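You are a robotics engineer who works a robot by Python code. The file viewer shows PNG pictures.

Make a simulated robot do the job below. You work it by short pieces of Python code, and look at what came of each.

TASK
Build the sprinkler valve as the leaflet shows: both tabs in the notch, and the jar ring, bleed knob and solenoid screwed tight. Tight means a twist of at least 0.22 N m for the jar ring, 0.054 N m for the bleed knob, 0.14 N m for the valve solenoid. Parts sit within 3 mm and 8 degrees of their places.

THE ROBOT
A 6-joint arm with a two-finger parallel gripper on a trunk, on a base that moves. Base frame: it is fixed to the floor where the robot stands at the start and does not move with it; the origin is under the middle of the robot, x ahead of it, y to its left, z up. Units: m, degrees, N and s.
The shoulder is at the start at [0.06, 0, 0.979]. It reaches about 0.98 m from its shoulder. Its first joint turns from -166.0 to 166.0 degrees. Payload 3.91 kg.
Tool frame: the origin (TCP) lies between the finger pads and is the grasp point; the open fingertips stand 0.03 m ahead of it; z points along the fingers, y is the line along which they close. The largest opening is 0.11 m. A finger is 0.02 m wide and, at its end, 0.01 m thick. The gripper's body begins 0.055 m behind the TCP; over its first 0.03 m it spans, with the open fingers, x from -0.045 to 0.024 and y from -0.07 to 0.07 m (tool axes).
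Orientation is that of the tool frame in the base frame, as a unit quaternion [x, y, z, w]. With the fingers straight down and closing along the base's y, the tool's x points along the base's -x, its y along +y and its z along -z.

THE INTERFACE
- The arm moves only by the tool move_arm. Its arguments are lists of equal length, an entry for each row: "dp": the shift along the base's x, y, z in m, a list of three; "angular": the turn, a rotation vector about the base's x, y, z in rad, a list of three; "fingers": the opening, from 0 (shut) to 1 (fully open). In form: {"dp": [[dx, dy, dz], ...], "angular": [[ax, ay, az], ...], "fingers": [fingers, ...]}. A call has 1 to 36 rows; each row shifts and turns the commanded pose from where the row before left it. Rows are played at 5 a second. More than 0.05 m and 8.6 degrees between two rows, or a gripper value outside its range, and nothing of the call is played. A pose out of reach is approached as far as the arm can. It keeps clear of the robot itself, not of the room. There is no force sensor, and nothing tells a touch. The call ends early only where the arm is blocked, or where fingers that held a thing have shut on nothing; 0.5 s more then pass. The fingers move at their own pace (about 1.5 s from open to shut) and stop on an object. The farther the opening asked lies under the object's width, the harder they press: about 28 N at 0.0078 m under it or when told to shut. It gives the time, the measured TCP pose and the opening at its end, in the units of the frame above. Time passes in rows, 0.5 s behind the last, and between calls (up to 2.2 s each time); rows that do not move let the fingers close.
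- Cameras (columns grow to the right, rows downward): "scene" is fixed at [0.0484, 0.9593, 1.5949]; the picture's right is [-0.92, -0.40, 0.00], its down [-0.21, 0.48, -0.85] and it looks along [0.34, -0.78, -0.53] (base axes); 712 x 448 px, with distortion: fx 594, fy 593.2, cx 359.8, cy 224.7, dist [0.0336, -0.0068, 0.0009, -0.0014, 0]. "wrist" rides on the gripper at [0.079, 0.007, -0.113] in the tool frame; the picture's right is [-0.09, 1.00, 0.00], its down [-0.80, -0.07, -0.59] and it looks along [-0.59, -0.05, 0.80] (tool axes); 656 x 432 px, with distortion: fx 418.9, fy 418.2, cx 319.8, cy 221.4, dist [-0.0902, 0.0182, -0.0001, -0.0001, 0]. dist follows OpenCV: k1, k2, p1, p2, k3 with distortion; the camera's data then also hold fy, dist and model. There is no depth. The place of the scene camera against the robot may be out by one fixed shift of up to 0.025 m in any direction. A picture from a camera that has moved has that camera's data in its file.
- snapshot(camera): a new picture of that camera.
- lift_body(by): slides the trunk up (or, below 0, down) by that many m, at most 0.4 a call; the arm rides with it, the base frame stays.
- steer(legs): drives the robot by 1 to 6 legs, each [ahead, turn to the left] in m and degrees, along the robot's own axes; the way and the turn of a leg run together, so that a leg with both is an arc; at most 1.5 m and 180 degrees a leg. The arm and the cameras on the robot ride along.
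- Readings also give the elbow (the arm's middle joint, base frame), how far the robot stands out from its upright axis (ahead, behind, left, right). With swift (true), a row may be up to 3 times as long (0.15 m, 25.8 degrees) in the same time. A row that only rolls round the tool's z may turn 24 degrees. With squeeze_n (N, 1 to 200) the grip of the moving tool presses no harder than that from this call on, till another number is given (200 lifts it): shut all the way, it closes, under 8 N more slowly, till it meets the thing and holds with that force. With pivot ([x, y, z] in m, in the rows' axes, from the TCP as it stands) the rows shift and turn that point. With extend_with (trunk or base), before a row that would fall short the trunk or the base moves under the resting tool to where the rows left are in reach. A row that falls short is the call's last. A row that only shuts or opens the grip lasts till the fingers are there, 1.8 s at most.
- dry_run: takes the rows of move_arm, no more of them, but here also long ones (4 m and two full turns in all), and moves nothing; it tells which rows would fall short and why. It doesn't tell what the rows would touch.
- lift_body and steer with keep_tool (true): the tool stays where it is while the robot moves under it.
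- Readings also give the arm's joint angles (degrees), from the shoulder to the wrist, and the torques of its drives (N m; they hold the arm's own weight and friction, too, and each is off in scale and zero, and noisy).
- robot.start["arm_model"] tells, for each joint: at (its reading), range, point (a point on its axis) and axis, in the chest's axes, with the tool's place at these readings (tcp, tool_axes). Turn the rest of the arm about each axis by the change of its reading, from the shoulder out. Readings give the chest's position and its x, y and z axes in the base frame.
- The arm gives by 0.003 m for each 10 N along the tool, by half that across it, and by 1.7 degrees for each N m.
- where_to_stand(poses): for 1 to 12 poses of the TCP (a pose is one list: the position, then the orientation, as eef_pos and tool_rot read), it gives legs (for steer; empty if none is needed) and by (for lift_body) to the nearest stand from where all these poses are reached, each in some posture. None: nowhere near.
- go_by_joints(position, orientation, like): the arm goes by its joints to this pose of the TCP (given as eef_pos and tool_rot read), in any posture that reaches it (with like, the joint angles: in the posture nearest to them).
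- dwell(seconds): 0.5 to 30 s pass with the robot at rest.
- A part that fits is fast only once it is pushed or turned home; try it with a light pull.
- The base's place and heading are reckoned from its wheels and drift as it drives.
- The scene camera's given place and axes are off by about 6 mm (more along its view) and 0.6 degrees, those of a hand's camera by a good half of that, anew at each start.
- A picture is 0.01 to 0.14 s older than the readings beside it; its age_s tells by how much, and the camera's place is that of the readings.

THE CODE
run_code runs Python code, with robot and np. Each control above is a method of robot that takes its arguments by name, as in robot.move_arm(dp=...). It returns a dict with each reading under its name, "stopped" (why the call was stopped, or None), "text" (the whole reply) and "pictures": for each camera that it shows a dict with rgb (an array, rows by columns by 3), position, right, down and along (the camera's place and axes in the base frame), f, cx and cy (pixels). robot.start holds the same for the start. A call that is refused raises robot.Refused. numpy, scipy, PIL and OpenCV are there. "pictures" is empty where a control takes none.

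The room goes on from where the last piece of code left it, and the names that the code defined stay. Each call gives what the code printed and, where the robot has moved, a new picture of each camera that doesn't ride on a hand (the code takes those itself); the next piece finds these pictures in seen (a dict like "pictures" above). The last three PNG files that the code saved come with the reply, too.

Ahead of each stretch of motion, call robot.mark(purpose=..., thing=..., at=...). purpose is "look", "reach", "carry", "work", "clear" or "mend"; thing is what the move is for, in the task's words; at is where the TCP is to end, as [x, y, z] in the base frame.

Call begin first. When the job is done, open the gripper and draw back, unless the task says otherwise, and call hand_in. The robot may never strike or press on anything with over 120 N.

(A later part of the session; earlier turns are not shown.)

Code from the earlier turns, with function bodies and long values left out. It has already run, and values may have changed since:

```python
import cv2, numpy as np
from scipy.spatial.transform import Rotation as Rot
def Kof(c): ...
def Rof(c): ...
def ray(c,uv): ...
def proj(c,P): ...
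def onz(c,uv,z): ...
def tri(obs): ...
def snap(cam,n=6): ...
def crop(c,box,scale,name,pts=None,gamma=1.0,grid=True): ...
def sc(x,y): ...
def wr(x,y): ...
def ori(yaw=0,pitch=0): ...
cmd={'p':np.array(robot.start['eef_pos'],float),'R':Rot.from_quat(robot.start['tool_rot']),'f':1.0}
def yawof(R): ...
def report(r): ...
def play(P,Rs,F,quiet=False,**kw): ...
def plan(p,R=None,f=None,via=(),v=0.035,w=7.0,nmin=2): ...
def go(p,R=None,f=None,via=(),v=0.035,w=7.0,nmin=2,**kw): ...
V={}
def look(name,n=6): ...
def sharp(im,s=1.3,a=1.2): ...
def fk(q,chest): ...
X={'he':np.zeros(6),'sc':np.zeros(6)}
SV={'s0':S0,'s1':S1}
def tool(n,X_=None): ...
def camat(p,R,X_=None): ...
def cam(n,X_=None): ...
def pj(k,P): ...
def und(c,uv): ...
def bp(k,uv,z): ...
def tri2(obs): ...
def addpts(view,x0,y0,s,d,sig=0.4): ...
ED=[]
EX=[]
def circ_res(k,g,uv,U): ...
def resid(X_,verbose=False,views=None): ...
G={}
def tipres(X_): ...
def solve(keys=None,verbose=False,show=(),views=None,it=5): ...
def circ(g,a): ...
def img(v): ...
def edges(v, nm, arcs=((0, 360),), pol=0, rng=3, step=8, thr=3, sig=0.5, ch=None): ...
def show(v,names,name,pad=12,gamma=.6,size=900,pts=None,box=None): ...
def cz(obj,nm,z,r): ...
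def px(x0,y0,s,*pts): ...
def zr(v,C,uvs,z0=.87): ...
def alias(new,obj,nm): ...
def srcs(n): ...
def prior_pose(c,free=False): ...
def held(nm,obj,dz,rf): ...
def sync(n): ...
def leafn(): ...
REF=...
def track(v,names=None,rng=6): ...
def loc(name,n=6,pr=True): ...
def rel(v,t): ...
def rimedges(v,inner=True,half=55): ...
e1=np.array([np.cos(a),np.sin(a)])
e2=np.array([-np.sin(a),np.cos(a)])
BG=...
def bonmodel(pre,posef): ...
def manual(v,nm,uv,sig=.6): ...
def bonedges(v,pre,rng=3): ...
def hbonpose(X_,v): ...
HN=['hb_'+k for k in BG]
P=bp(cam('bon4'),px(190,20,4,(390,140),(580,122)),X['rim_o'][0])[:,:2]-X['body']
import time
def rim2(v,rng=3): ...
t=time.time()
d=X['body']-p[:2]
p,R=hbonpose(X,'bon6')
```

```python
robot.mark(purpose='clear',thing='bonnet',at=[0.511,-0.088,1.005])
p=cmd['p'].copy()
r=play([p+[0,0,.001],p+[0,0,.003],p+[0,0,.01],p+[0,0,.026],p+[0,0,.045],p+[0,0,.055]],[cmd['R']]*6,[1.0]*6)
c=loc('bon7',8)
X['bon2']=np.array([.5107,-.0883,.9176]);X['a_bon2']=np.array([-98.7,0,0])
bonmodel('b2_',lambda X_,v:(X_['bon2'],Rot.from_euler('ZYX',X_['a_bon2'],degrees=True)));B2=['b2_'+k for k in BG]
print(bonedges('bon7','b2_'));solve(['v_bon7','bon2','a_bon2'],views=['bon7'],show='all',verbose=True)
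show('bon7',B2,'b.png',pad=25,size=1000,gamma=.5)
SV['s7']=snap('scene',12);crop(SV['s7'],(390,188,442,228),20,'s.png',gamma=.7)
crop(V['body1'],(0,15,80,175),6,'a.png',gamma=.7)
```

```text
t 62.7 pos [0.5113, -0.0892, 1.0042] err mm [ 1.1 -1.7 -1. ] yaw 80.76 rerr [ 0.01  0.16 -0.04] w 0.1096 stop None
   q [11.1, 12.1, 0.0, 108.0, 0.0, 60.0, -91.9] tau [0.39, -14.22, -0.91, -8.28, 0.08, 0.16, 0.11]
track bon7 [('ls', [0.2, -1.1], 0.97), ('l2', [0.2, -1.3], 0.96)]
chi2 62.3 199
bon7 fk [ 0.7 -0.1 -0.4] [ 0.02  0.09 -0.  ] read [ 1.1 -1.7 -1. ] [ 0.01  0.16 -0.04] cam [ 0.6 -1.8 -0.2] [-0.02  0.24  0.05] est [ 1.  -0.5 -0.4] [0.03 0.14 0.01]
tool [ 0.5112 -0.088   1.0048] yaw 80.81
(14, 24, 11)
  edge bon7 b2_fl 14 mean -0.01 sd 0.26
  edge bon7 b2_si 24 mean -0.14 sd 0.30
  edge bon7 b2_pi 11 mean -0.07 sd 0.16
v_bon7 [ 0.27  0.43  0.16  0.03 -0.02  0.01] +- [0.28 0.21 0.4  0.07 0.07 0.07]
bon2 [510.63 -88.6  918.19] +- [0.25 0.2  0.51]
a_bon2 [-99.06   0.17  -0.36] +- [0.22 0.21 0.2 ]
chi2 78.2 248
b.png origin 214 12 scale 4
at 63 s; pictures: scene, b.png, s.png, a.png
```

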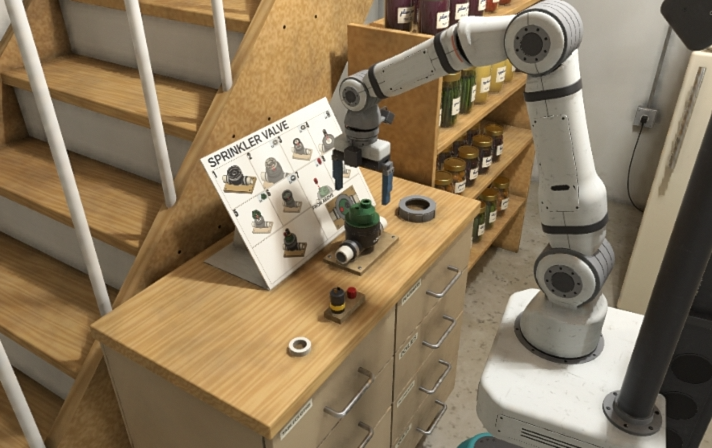

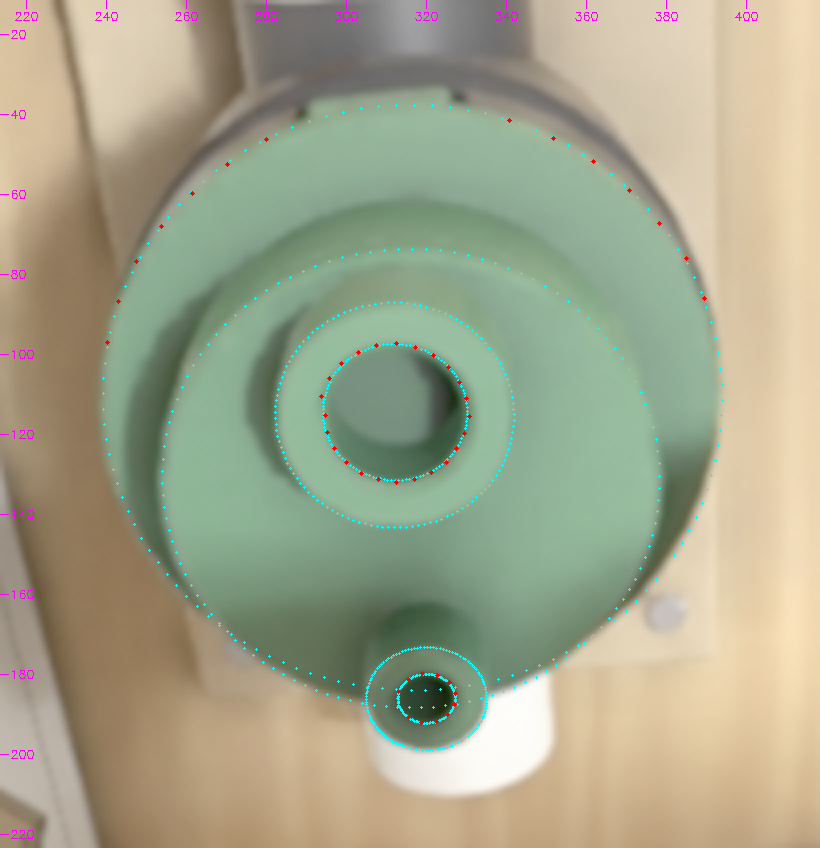

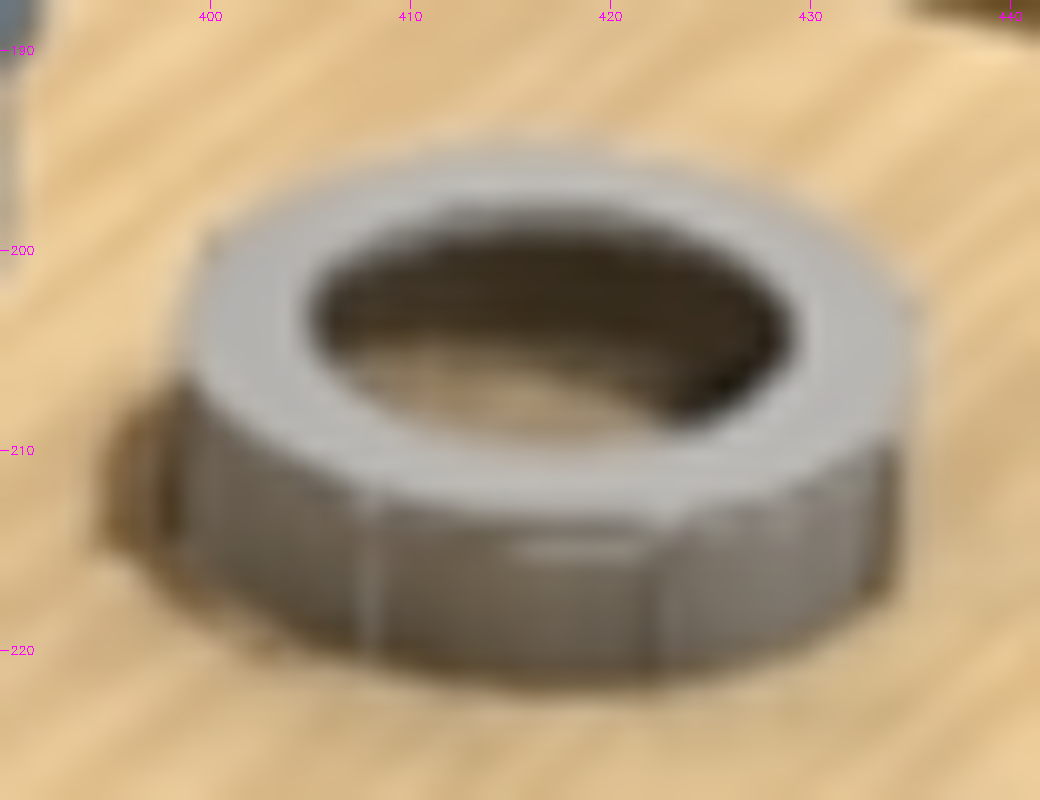

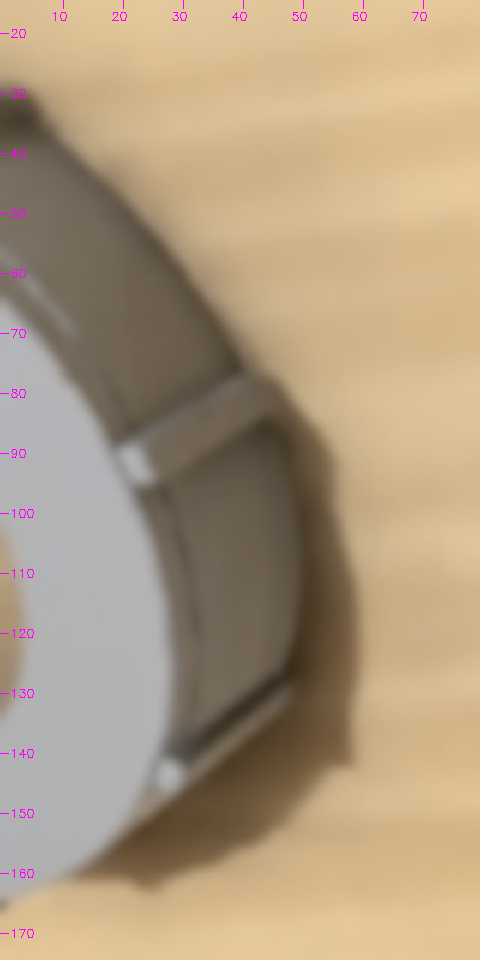

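```python
addpts('bon7',214,12,4,dict(sA=(665,612)))
X['jar']=bp(cam('s7'),px(390,188,20,(553,326)),.855)[:2]
cz('jar','jar_o',.855,.045);cz('jar','jar_i',.855,.031);cz('jar','jar_b',.830,.046)
manual('s7','jar_o',px(390,188,20,(188,320),(550,145),(915,340),(550,518),(300,465),(800,478)))
manual('s7','jar_i',px(390,188,20,(305,320),(550,198),(798,330),(550,455)))
manual('s7','jar_b',px(390,188,20,(550,690),(300,630),(800,652)))
manual('body1','jar_o',px(0,15,6,(0,297),(80,392),(150,540),(172,670),(125,825),(20,893)))
manual('body1','jar_i',px(0,15,6,(25,620),(2,525),(2,715)))
manual('body1','jar_b',px(0,15,6,(100,175),(200,295),(300,560),(298,640)))
EX.append(lambda X_:[(X_['jar_o'][0]-X_['jar_i'][0])/3e-4,(X_['jar_b'][0]-.830)/1e-3])
solve(['jar','jar_o','jar_i','jar_b'],show='all')
P=bp(cam('body1'),px(0,15,6,(135,462),(170,777)),X['jar_o'][0]-.001)[:,:2]-X['jar'];print(np.degrees(np.arctan2(P[:,1],P[:,0])),np.linalg.norm(P,axis=1))
for uv in [(481,201),(437,190),(395,177)]: print(bp(cam('s7'),[uv],.830))
def dry(P,Rs,F):
    dp=[];an=[];p=cmd['p'];R=cmd['R']
    for a,b in zip(P,Rs):
        dp.append([float(x) for x in np.array(a)-p]);an.append([float(x) for x in (b*R.inv()).as_rotvec()]);p=np.array(a,float);R=b
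    print(robot.dry_run(dp=dp,angular=an,fingers=[float(f) for f in F])['text'])
dry(*plan(np.r_[X['jar'],.865],ori(125)))
crop(SV['s7'],(330,0,560,260),4,'s.png')
```

```text
jar [ 450.84 -299.17] +- [0.34 1.19]
jar_o [855.31  46.71] +- [1.12 0.46]
jar_i [855.38  30.79] +- [1.14 0.51]
jar_b [831.34  48.17] +- [0.95 1.05]
chi2 899.9 1746
[81.5896 35.8339] [0.0479 0.0481]
[ 0.3152 -0.4245  0.83  ]
[ 0.439  -0.4361  0.83  ]
[ 0.5705 -0.4621  0.83  ]
every row is in reach
at 63 s; pictures: scene, s.png
```

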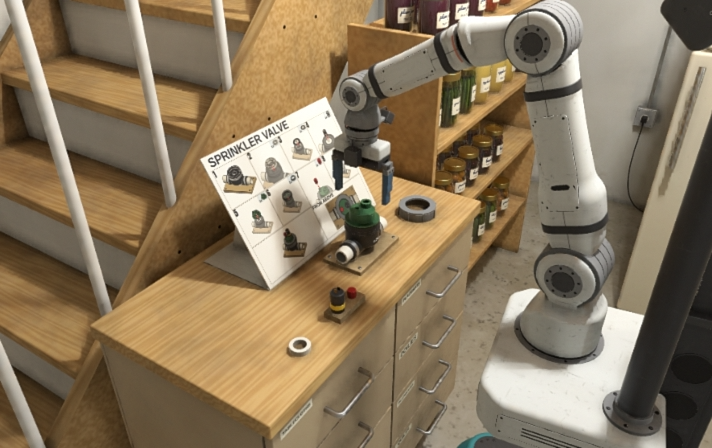

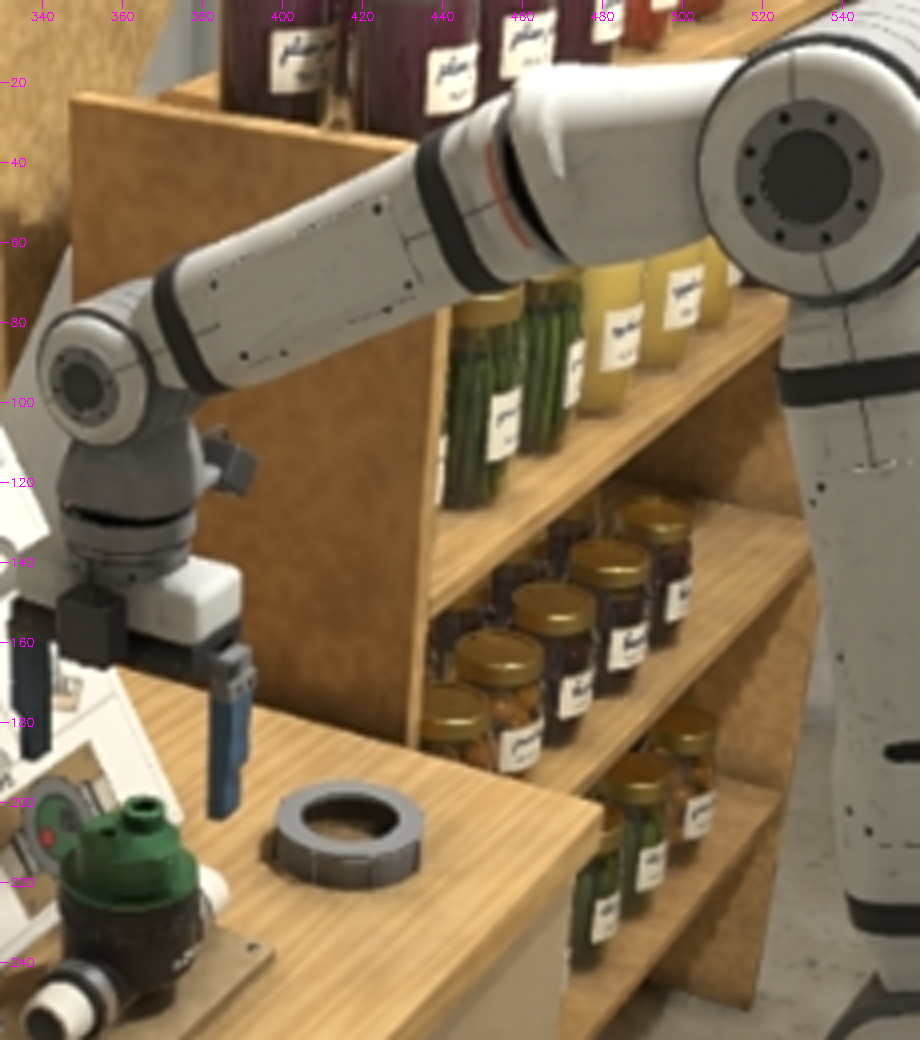

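```python
robot.mark(purpose='reach',thing='jar ring',at=[0.4508,-0.2992,0.867])
r=go([0.4508,-0.2985,0.912],ori(103.7),f=1.0,via=[[0.46,-0.27,1.0],[0.4508,-0.2985,0.96]])
c=look('jar1',8);srcs('jar1')
show('jar1',['jar_o','jar_i','jar_b'],'b.png',box=(0,0,656,300),size=2000,pts=[X[k] for k in X if k.startswith('p_')],gamma=.8)
```

```text
t 65.4 pos [0.4525, -0.2985, 0.9105] err mm [ 1.7  0.  -1.5] yaw 103.65 rerr [ 0.18 -0.14 -0.05] w 0.1096 stop None
   q [37.4, 22.9, 0.0, 108.5, 0.3, 48.6, -141.2] tau [0.7, -17.67, -0.95, -7.19, 0.03, -0.01, 0.1]
jar1 fk [1.2 0.7 0. ] [ 0.17 -0.14 -0.1 ] read [ 1.7  0.  -1.5] [ 0.18 -0.14 -0.05] cam [ 0.6 -1.5 -1. ] [ 0.17  0.07 -0.15] est [ 1.1 -0.  -0.6] [ 0.18 -0.07 -0.1 ]
b.png origin 0 0 scale 3
at 65 s; pictures: scene, b.png
```

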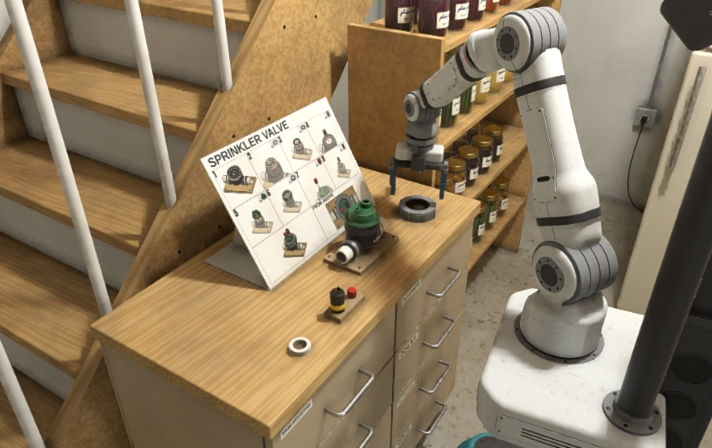

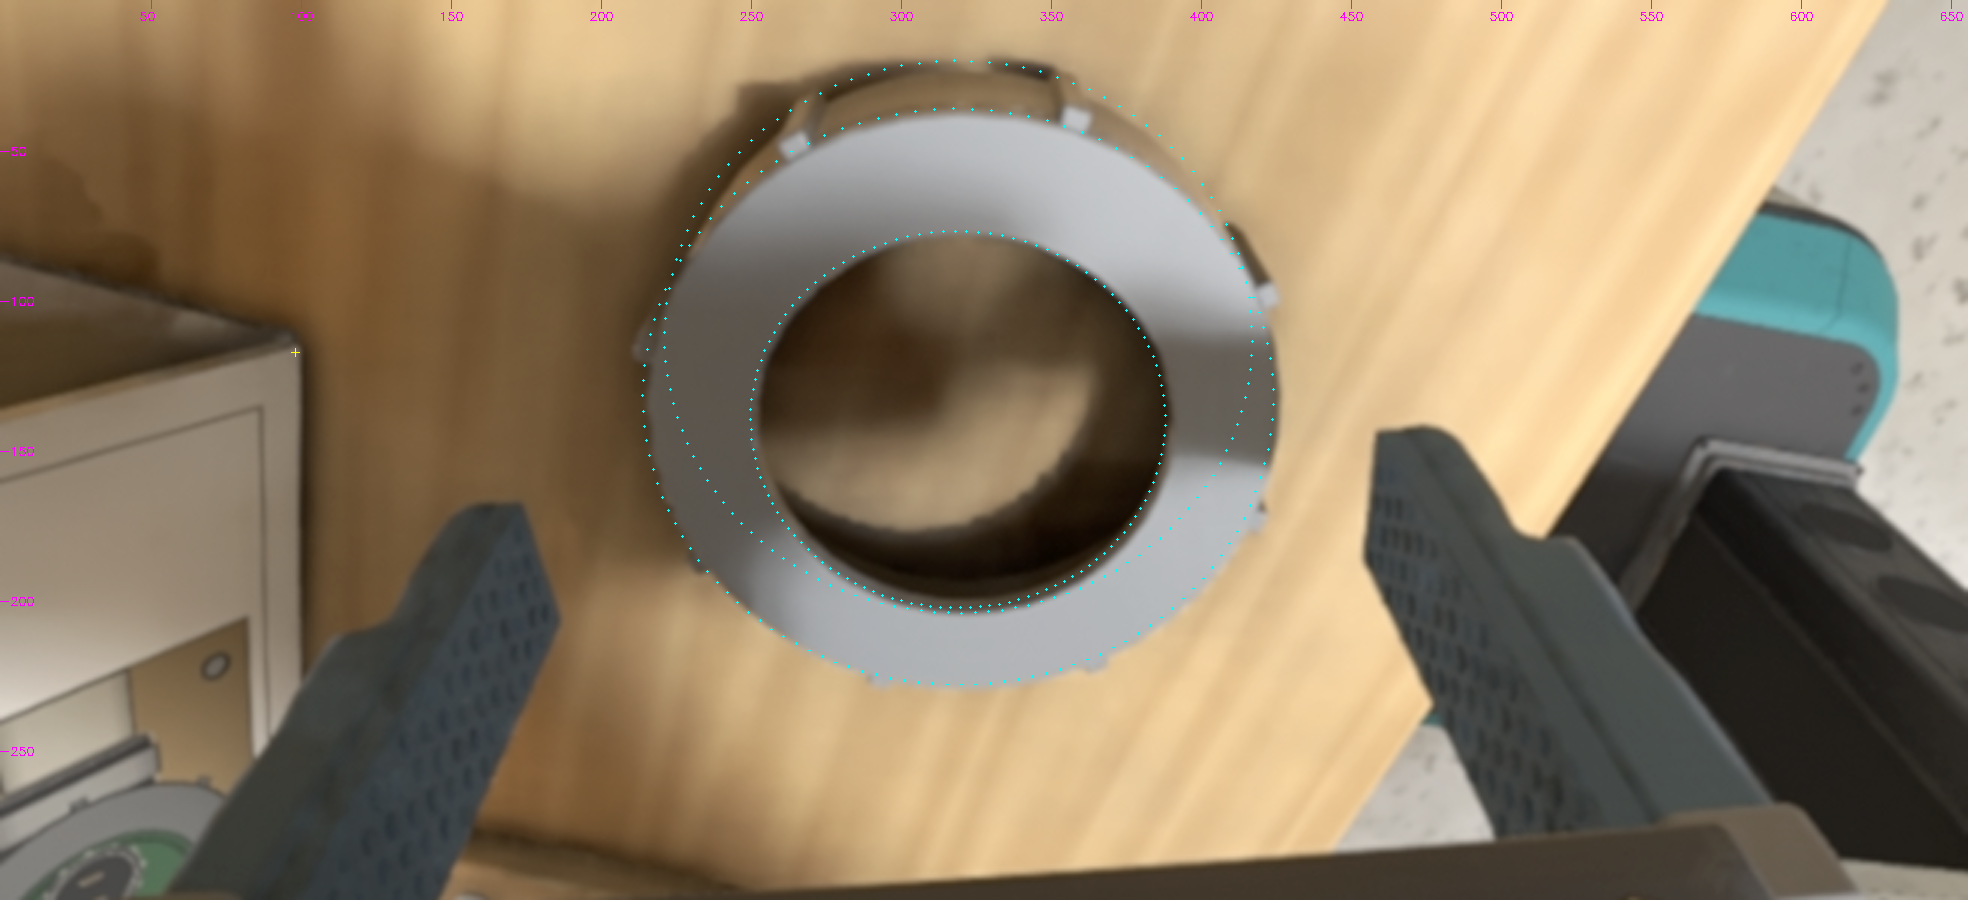

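```python
addpts('jar1',0,0,3,dict(cR=(299,343),l3=(215,665)),.6)
print(edges('jar1','jar_i',pol=1,rng=4,step=10),edges('jar1','jar_o',((45,75),(88,120),(135,165),(225,255),(270,300),(315,335)),pol=1,ch=[1,0,-1],rng=3,step=8))
solve(show=('he','body','jar','jar_o','jar_i','jar_b','bon2','tip'),it=2);srcs('jar1')
show('jar1',['jar_o','jar_i','jar_b'],'a.png')
r=go(rel('jar1',np.r_[X['jar'],0.8665]),v=0.014)
c=look('jar2',6)
print(edges('jar2','jar_i',pol=1,rng=5,step=10));solve(['v_jar2'],views=['jar2'],verbose=True);srcs('jar2');print(tool('jar2')[0],X['jar'])
show('jar2',['jar_o','jar_i','jar_b'],'b.png',pad=50,size=1100)
```

```text
36 22
he [ 4.64  3.15 -0.66 -0.08  0.01  0.27] +- [0.26 0.17 0.73 0.04 0.06 0.05]
tip [ 9.34 30.21] +- [0.24 0.74]
body [510.49 -88.46] +- [0.17 0.14]
bon2 [510.4  -88.61 917.94] +- [0.26 0.35 1.1 ]
jar [ 450.37 -298.97] +- [0.31 0.37]
jar_o [855.03  46.79] +- [0.81 0.12]
jar_i [855.21  30.86] +- [0.82 0.09]
jar_b [831.1   48.18] +- [0.92 0.68]
chi2 1020.8 1816
jar1 fk [1.2 0.7 0. ] [ 0.17 -0.14 -0.1 ] read [ 1.7  0.  -1.5] [ 0.18 -0.14 -0.05] cam [ 0.6 -1.5 -1. ] [ 0.17  0.07 -0.15] est [ 1.7 -0.  -0.7] [ 0.14 -0.1  -0.1 ]
a.png origin 203 8 scale 3
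t 66.8 pos [0.4486, -0.2979, 0.8667] err mm [-0.1  1.  -0.5] yaw 103.56 rerr [ 0.18 -0.14 -0.14] w 0.1096 stop None
   q [37.7, 26.7, 0.0, 110.9, 0.3, 42.5, -141.5] tau [0.25, -17.66, -0.91, -6.43, 0.05, -0.01, 0.13]
34
  edge jar2 jar_i 34 mean 0.33 sd 1.21
chi2 285.6 243
jar2 fk [-0.3  0.4 -0.1] [ 0.22 -0.05 -0.12] read [-0.1  1.  -0.5] [ 0.18 -0.14 -0.14] cam [-1.2 -0.2 -0.6] [ 0.25 -0.07 -0.08] est [ 0.3 -0.2 -0.2] [ 0.17 -0.12 -0.12]
[ 0.4489 -0.2991  0.867 ] [ 0.4504 -0.299 ]
b.png origin 130 0 scale 3
at 67 s; pictures: scene, a.png, b.png
```

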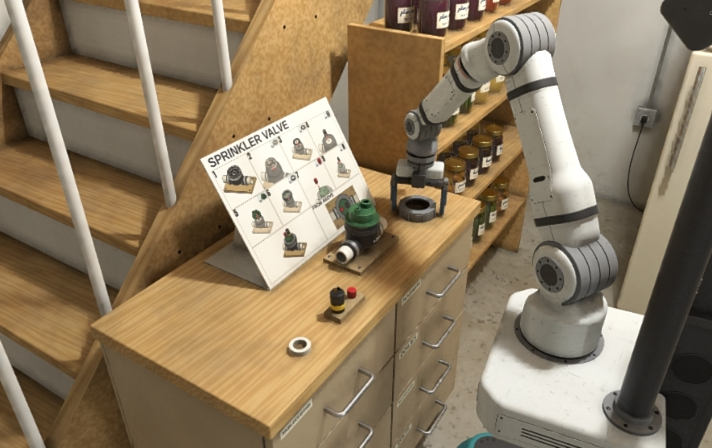

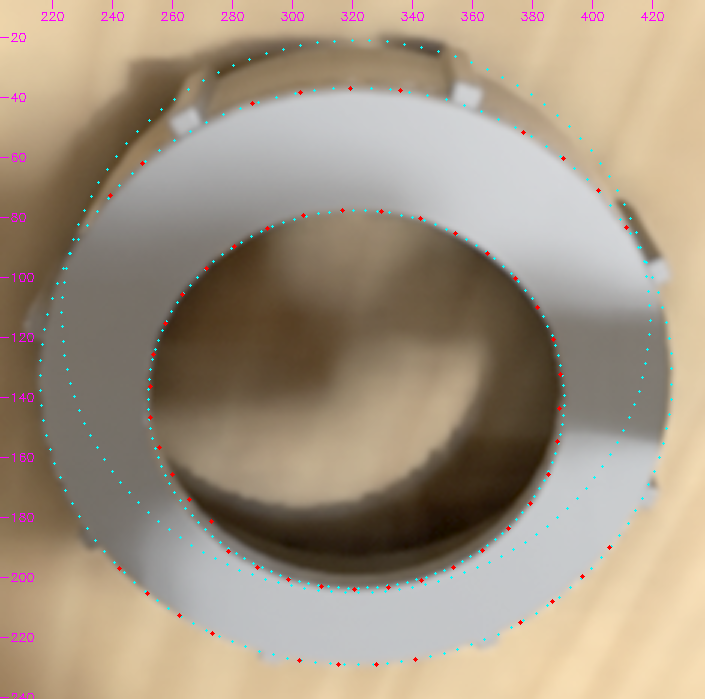

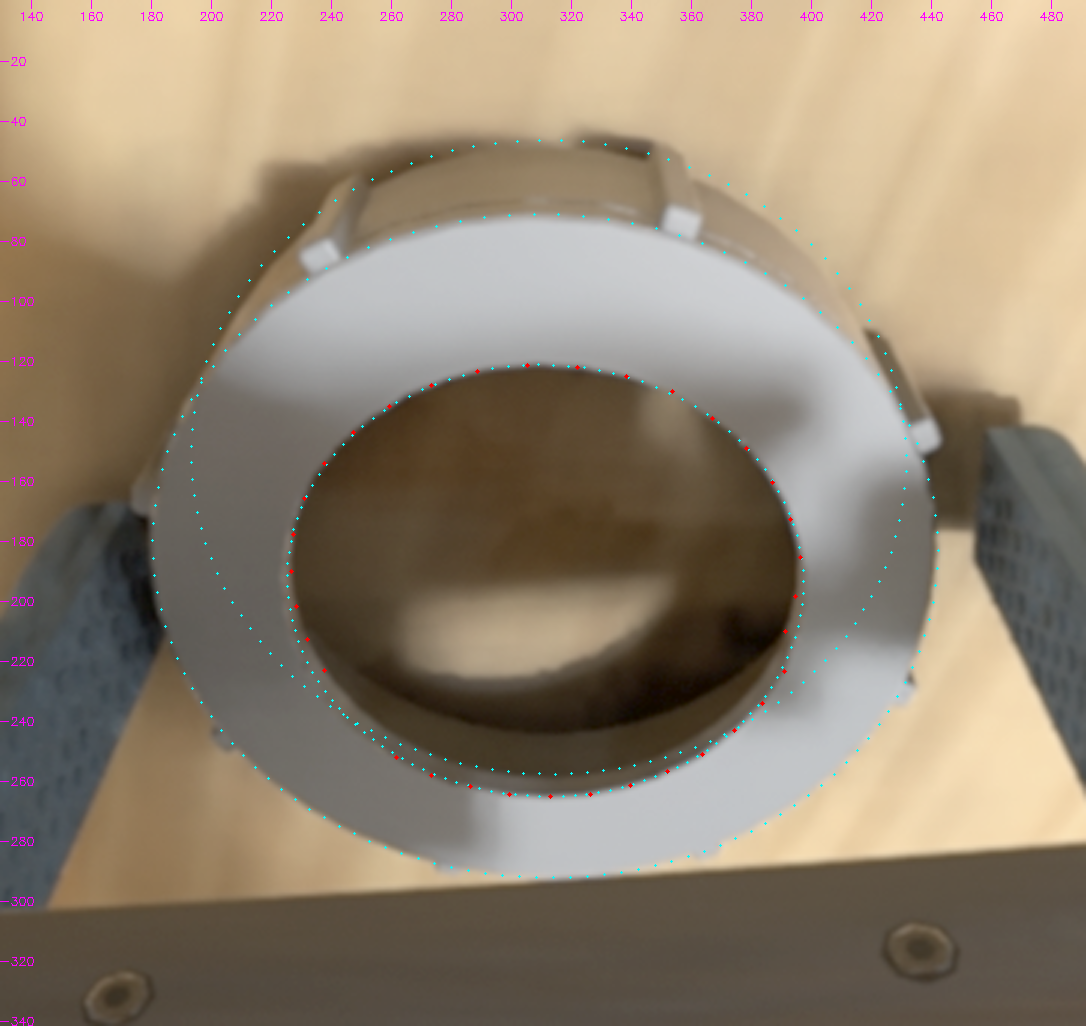

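```python
p=cmd['p']+[0.001,0.0002,0]
r=play([p,p],[cmd['R']]*2,[0.102/0.11,0],squeeze_n=16)
c=look('jar3',4)
assert 0.090<r['width']<0.100
robot.mark(purpose='carry',thing='jar ring',at=[0.5105,-0.0885,0.945])
r=go([0.5100,-0.0878,0.976],ori(155),via=[[0.4497,-0.2987,1.0],[0.48,-0.19,1.025],[0.5100,-0.0878,1.03],[0.5100,-0.0878,1.0]],v=0.035)
c=loc('jar4',8)
X['hjar']=np.array([0,0,.0118])
held('hjar_i','hjar',0,lambda X_:X_['jar_i'][1]);held('hjar_o','hjar',0.0002,lambda X_:X_['jar_o'][1])
show('jar4',['hjar_o','hjar_i']+B2,'b.png',box=(0,0,656,300),size=2000,pts=[X[k] for k in X if k.startswith('p_')],gamma=.7)
```

```text
t 68.1 pos [0.4504, -0.2996, 0.8673] err mm [ 0.7 -0.9  0.1] yaw 103.65 rerr [ 0.18 -0.14 -0.05] w 0.0917 stop None
   q [37.5, 26.8, 0.0, 110.8, 0.3, 42.5, -141.3] tau [0.42, -17.67, -0.8, -6.55, 0.19, 0.06, 0.04]
t 71.7 pos [0.5106, -0.0884, 0.9755] err mm [ 0.6 -0.6 -0.5] yaw 155.18 rerr [ 0.11 -0.02  0.18] w 0.0916 stop None
   q [11.2, 13.9, 0.0, 110.5, 0.3, 55.7, -166.5] tau [0.68, -15.47, -0.95, -7.82, 0.05, 0.04, 0.16]
track jar4 [('sB', [0.2, 0.4], 0.81)]
chi2 72.3 217
jar4 fk [ 0.4  0.4 -0.2] [0.26 0.04 0.13] read [ 0.6 -0.6 -0.5] [ 0.11 -0.02  0.18] cam [ 1.2 -2.1  0.4] [0.14 0.   0.13] est [ 0.8 -0.5 -0.2] [ 0.17 -0.01  0.15]
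tool [ 0.5108 -0.0883  0.9758] yaw 155.15
b.png origin 0 0 scale 3
at 72 s; pictures: scene, b.png
```

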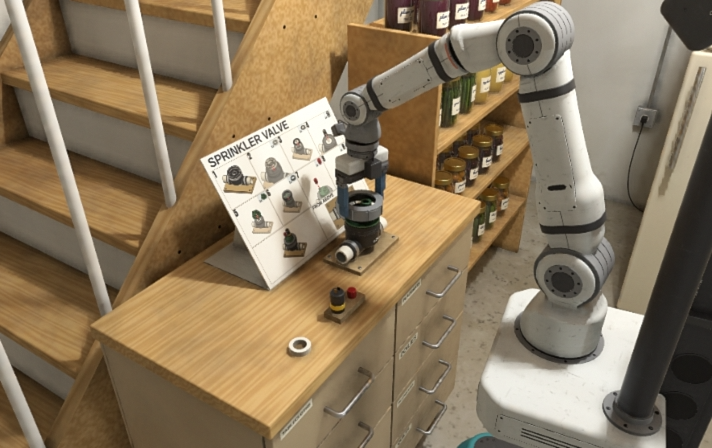

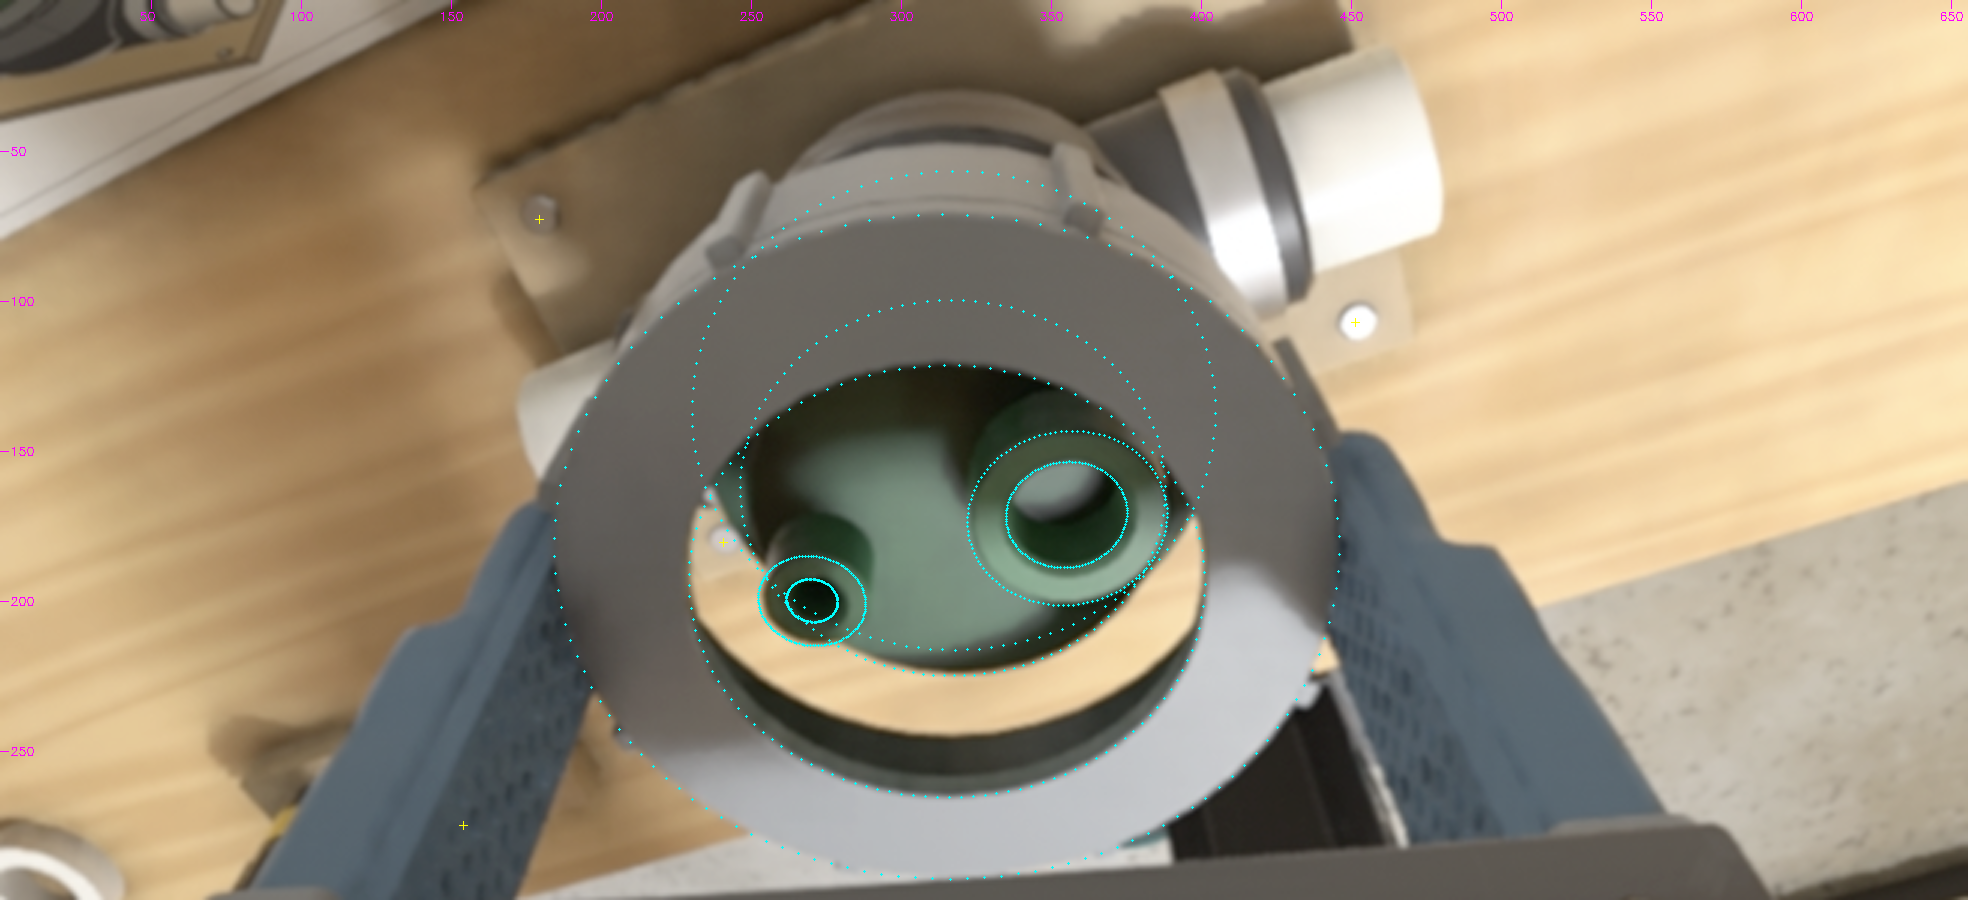

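```python
addpts('jar4',0,0,3,dict(sC=(540,214),sB=(1358,322),sA=(723,538)),.4)
print(edges('jar4','hjar_i',((-75,35),(100,215)),pol=1,rng=2,step=8),edges('jar4','b2_pi',pol=1,rng=2,step=30,thr=1),edges('jar4','b2_si',((70,250),),pol=1,rng=2,step=15,thr=1))
print(edges('jar2','jar_i',((-150,0),(60,150)),pol=1,rng=2,step=10))
EX.append(lambda X_:np.r_[X_['hjar'][1]/2e-4,X_['a_bon2'][1:]/.15])
solve(show=('he','body','hjar','bon2','a_bon2','tip','bg_x','bg_si','bg_pi'),it=2);srcs('jar4')
g=G['hjar_i'](X,'jar4');d=X['body']-g[0][:2];print(g,d)
```

```text
28 11 5
24
he [ 4.65  3.18 -0.68 -0.07 -0.01  0.28] +- [0.25 0.15 0.73 0.04 0.06 0.05]
tip [ 9.34 30.15] +- [0.24 0.74]
body [510.49 -88.5 ] +- [0.16 0.13]
bg_si [33.87  7.59] +- [0.46 0.03]
bg_pi [34.35  3.36] +- [0.46 0.03]
bg_x [ 15.41 -19.44] +- [0.22 0.27]
bon2 [510.43 -88.71 917.94] +- [0.22 0.28 0.9 ]
a_bon2 [-99.06   0.06  -0.13] +- [0.19 0.13 0.13]
hjar [ 0.57 -0.03 11.26] +- [0.26 0.1  0.81]
chi2 1099.4 1905
jar4 fk [ 0.4  0.4 -0.2] [0.26 0.04 0.13] read [ 0.6 -0.6 -0.5] [ 0.11 -0.02  0.18] cam [ 1.2 -2.1  0.4] [0.14 0.   0.13] est [ 0.6 -0.3 -0.2] [0.22 0.01 0.23]
(array([ 0.5111, -0.0882,  0.9646]), np.float64(0.030842156189628968), array([ 0.0002, -0.0038,  1.    ])) [-0.0006 -0.0003]
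at 72 s; pictures: none, as the robot has not moved
```

```python
r=go(cmd['p']+[-0.0003,-0.0002,-0.034],v=0.009)
REF2=dict(REF);REF['sB']=('jar4','z',.0075);REF['sC']=('jar4','z',.0075)
c=loc('jar5',6);print(G['hjar_i'](X,'jar5'))
show('jar5',['hjar_o','hjar_i']+B2,'b.png',box=(140,0,500,300),size=1100,pts=[X[k] for k in X if k.startswith('p_')],gamma=.7)
SV['s8']=snap('scene',6);crop(SV['s8'],(330,185,400,255),14,'s.png',gamma=.5)
```

```text
t 73.2 pos [0.5101, -0.0876, 0.9483] err mm [0.4 0.4 6.3] yaw 155.18 rerr [ 0.11 -0.02  0.18] w 0.0916 stop None
   q [11.2, 16.0, 0.0, 112.5, 0.2, 51.5, -166.5] tau [0.45, -6.98, -0.91, -1.8, 0.12, -0.36, 0.03]
track jar5 [('sB', [0.9, -0.8], 0.99), ('sC', [0.5, -1.0], 0.93)]
chi2 74.0 228
jar5 fk [ 0.  -1.3  6.6] [ 0.15 -0.04  0.17] read [0.4 0.4 6.3] [ 0.11 -0.02  0.18] cam [ 0.2 -2.2  6.7] [ 0.08 -0.09  0.1 ] est [-0.1 -0.6  6.5] [ 0.14 -0.05  0.16]
tool [ 0.5096 -0.0886  0.9485] yaw 155.16
(array([ 0.5102, -0.0888,  0.9373]), np.float64(0.030842156189628968), array([-0.0008, -0.0024,  1.    ]))
b.png origin 140 0 scale 3
at 73 s; pictures: scene, b.png, s.png
```

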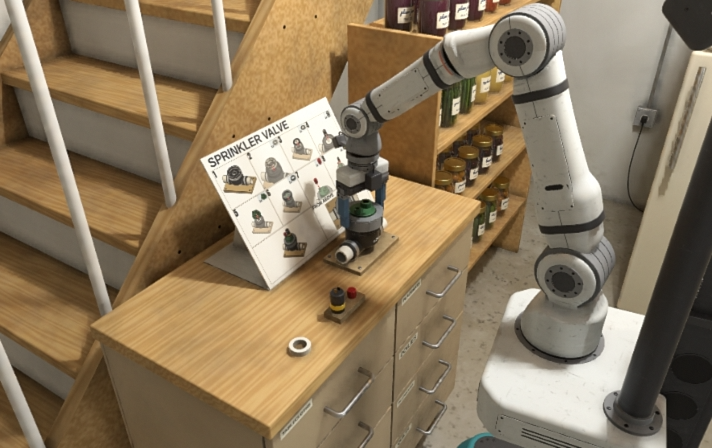

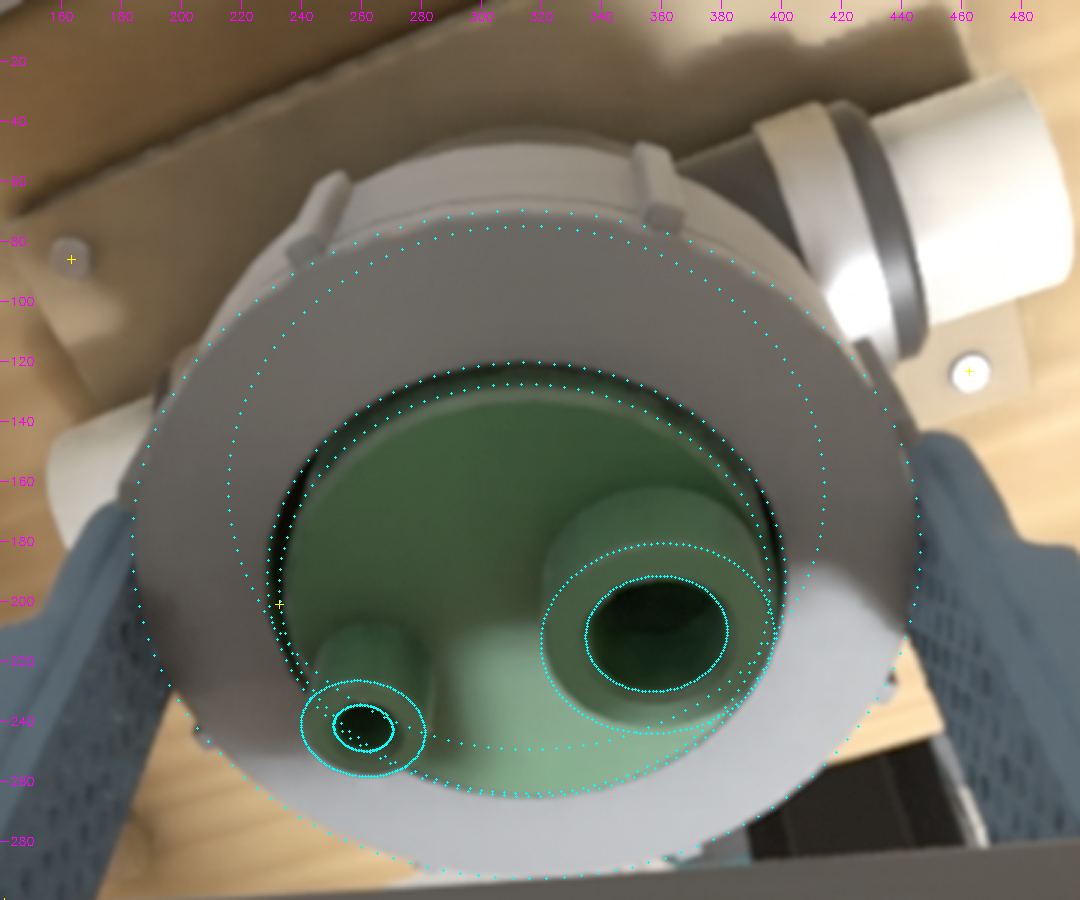

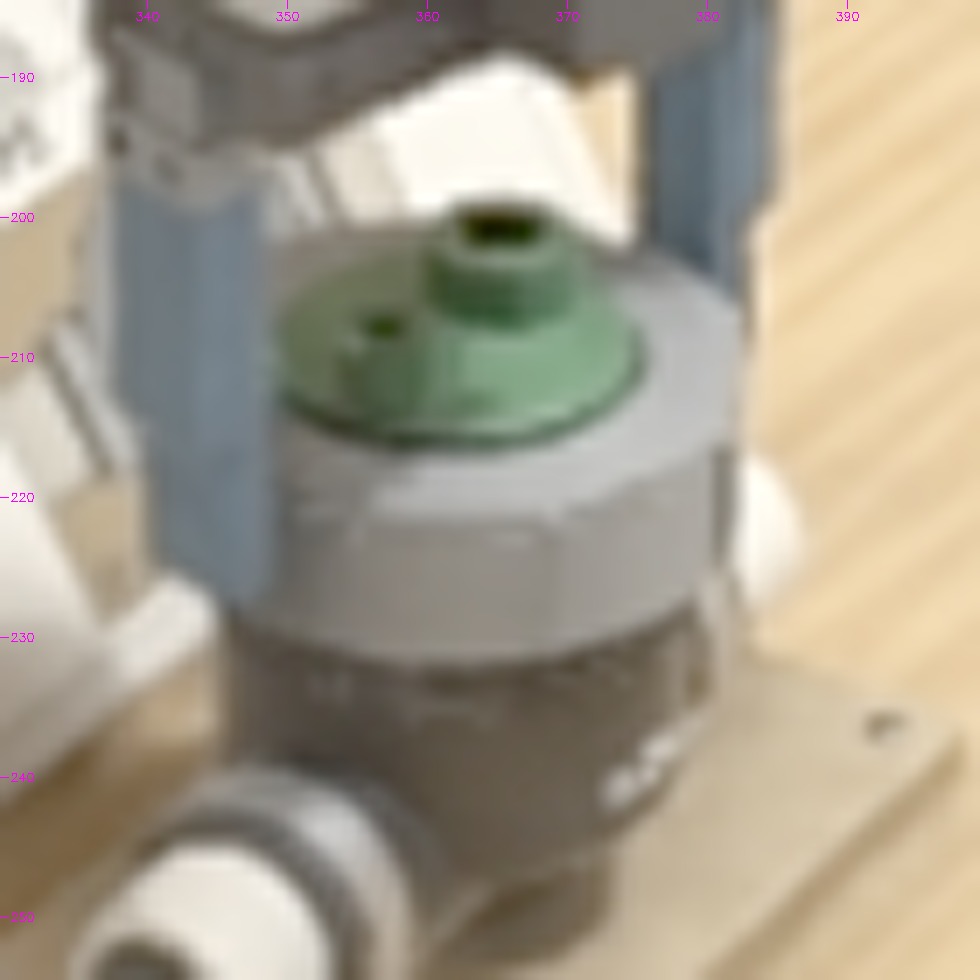

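```python
ST={'yaw':155.}
def turn(dy,z1,ctr,ecc=(0,0),step=20,z0=None,f=0,**kw):
    n=int(np.ceil(abs(dy)/step));y0=ST['yaw'];za=cmd['p'][2] if z0 is None else z0;P=[];Rs=[]
    for i in range(1,n+1):
        R=ori(y0+dy*i/n);Rs.append(R);P.append(np.r_[np.array(ctr)-R.apply(np.r_[ecc,0])[:2],za+(z1-za)*i/n])
    r=play(P,Rs,[f]*n,**kw);ST['yaw']=y0+dy;return r
CT=np.array([0.5102,-0.0881])
robot.mark(purpose='work',thing='jar ring',at=[0.5105,-0.0885,0.936])
r=play([cmd['p']+[0,0,.004]],[cmd['R']],[0],quiet=True)
try: r=turn(-60,0.9452,CT,(0.0004,0),step=15,squeeze_n=10)
except robot.Refused as e:
    print('refused',e); r=turn(-60,0.9452,CT,(0.0004,0),step=8.5,squeeze_n=10)
c=loc('jar6',4);print(G['hjar_i'](X,'jar6'))
show('jar6',['hjar_o','hjar_i']+B2,'b.png',box=(140,0,500,300),size=1100,pts=[X[k] for k in X if k.startswith('p_')],gamma=.7)
```

```text
t 74.8 pos [0.51, -0.0893, 0.9472] err mm [-0.2 -1.6  2. ] yaw 95.43 rerr [ 0.09 -0.24  0.43] w 0.0917 stop None
   q [11.1, 15.9, 0.0, 112.7, 0.0, 51.3, -106.5] tau [1.69, -11.44, -0.92, -5.39, -0.34, -0.33, 0.13]
track jar6 [('ls', [1.3, -1.8], 0.98), ('l2', [1.2, -1.6], 0.97)]
chi2 77.4 234
jar6 fk [0.1 0.3 1.4] [-0.02 -0.11  0.4 ] read [-0.2 -1.6  2. ] [ 0.09 -0.24  0.43] cam [-0.8 -2.2  2.4] [-0.01 -0.07  0.35] est [ 0.3 -0.3  2.1] [ 0.04 -0.16  0.41]
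tool [ 0.5105 -0.088   0.9473] yaw 95.41
(array([ 0.5106, -0.0885,  0.9361]), np.float64(0.030842156189628968), array([-0.0028, -0.0007,  1.    ]))
b.png origin 140 0 scale 3
at 75 s; pictures: scene, b.png
```

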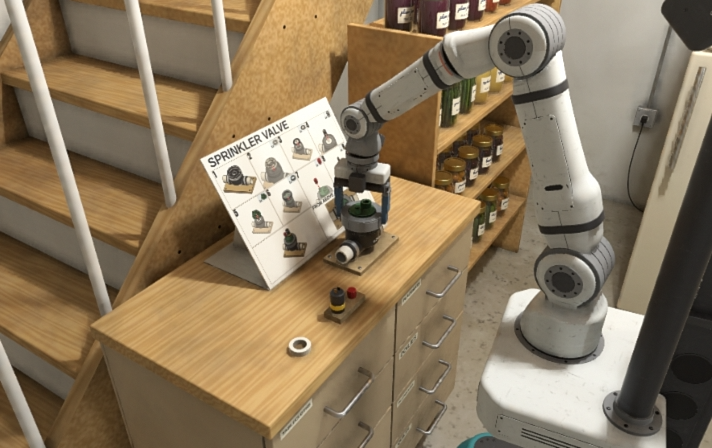

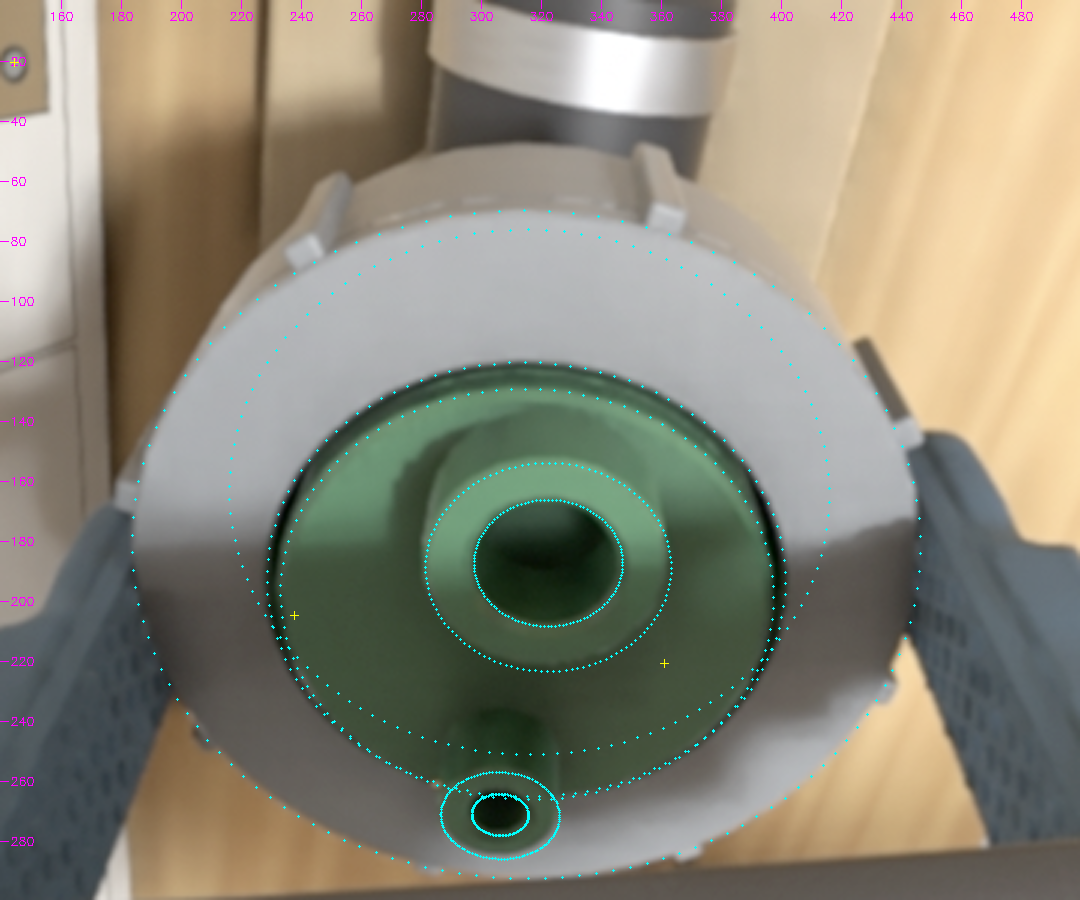

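```python
r=turn(-135,0.9428,CT,(0.0004,0),step=17)
c=loc('jar7',4);print(G['hjar_i'](X,'jar7'))
z=tool('jar7')[0][2];pitch=(0.9485-z)/195*360;print('pitch',pitch)
if abs(r['joint torques'][6]-.12)<.15 and not r['stopped']:
    r=turn(-135,z-pitch*135/360-0.0015,CT,(0.0004,0),step=17)
    c=loc('jar8',4);print(G['hjar_i'](X,'jar8'))
show(list(V)[-1],['hjar_o','hjar_i']+B2,'b.png',box=(140,0,500,300),size=1100,pts=[X[k] for k in X if k.startswith('p_')],gamma=.7)
```

```text
t 76.9 pos [0.5116, -0.0901, 0.946] err mm [ 1.1 -1.7  3.2] yaw -39.88 rerr [-0.23 -0.28  0.12] w 0.0917 stop None
   q [11.1, 16.1, 0.0, 112.7, -0.4, 51.0, 29.2] tau [-1.08, -11.11, -0.87, -4.42, 0.59, 0.32, 0.18]
track jar7 []
jar7 fk [ 0.5 -0.7  2.2] [-0.34 -0.15 -0.05] read [ 1.1 -1.7  3.2] [-0.23 -0.28  0.12] cam [ 0.8 -0.8  2.9] [-0.26 -0.24 -0.02] est [ 0.8 -0.9  2.6] [-0.28 -0.22  0.02]
tool [ 0.5113 -0.0893  0.9454] yaw -39.99
(array([ 0.5109, -0.089 ,  0.9342]), np.float64(0.030842156189628968), array([-0.0039,  0.0048,  1.    ]))
pitch 0.005665903197336064
t 78.9 pos [0.5094, -0.0899, 0.9439] err mm [-0.4 -1.8  2.1] yaw -175.07 rerr [-0.01  0.23 -0.07] w 0.0917 stop None
   q [11.2, 16.3, 0.0, 112.7, -0.1, 51.3, 163.9] tau [-0.46, -12.98, -0.87, -6.24, 0.24, -0.6, 0.13]
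track jar8 []
jar8 fk [ 0.  -0.6  1.6] [-0.02  0.3  -0.04] read [-0.4 -1.8  2.1] [-0.01  0.23 -0.07] cam [-0.1 -2.9  2.5] [ 0.01  0.33 -0.12] est [-0.1 -1.4  1.9] [-0.01  0.28 -0.08]
tool [ 0.5097 -0.0896  0.9438] yaw -175.08
(array([ 0.5102, -0.0895,  0.9325]), np.float64(0.030842156189628968), array([0.005 , 0.0001, 1.    ]))
b.png origin 140 0 scale 3
at 79 s; pictures: scene, b.png
```

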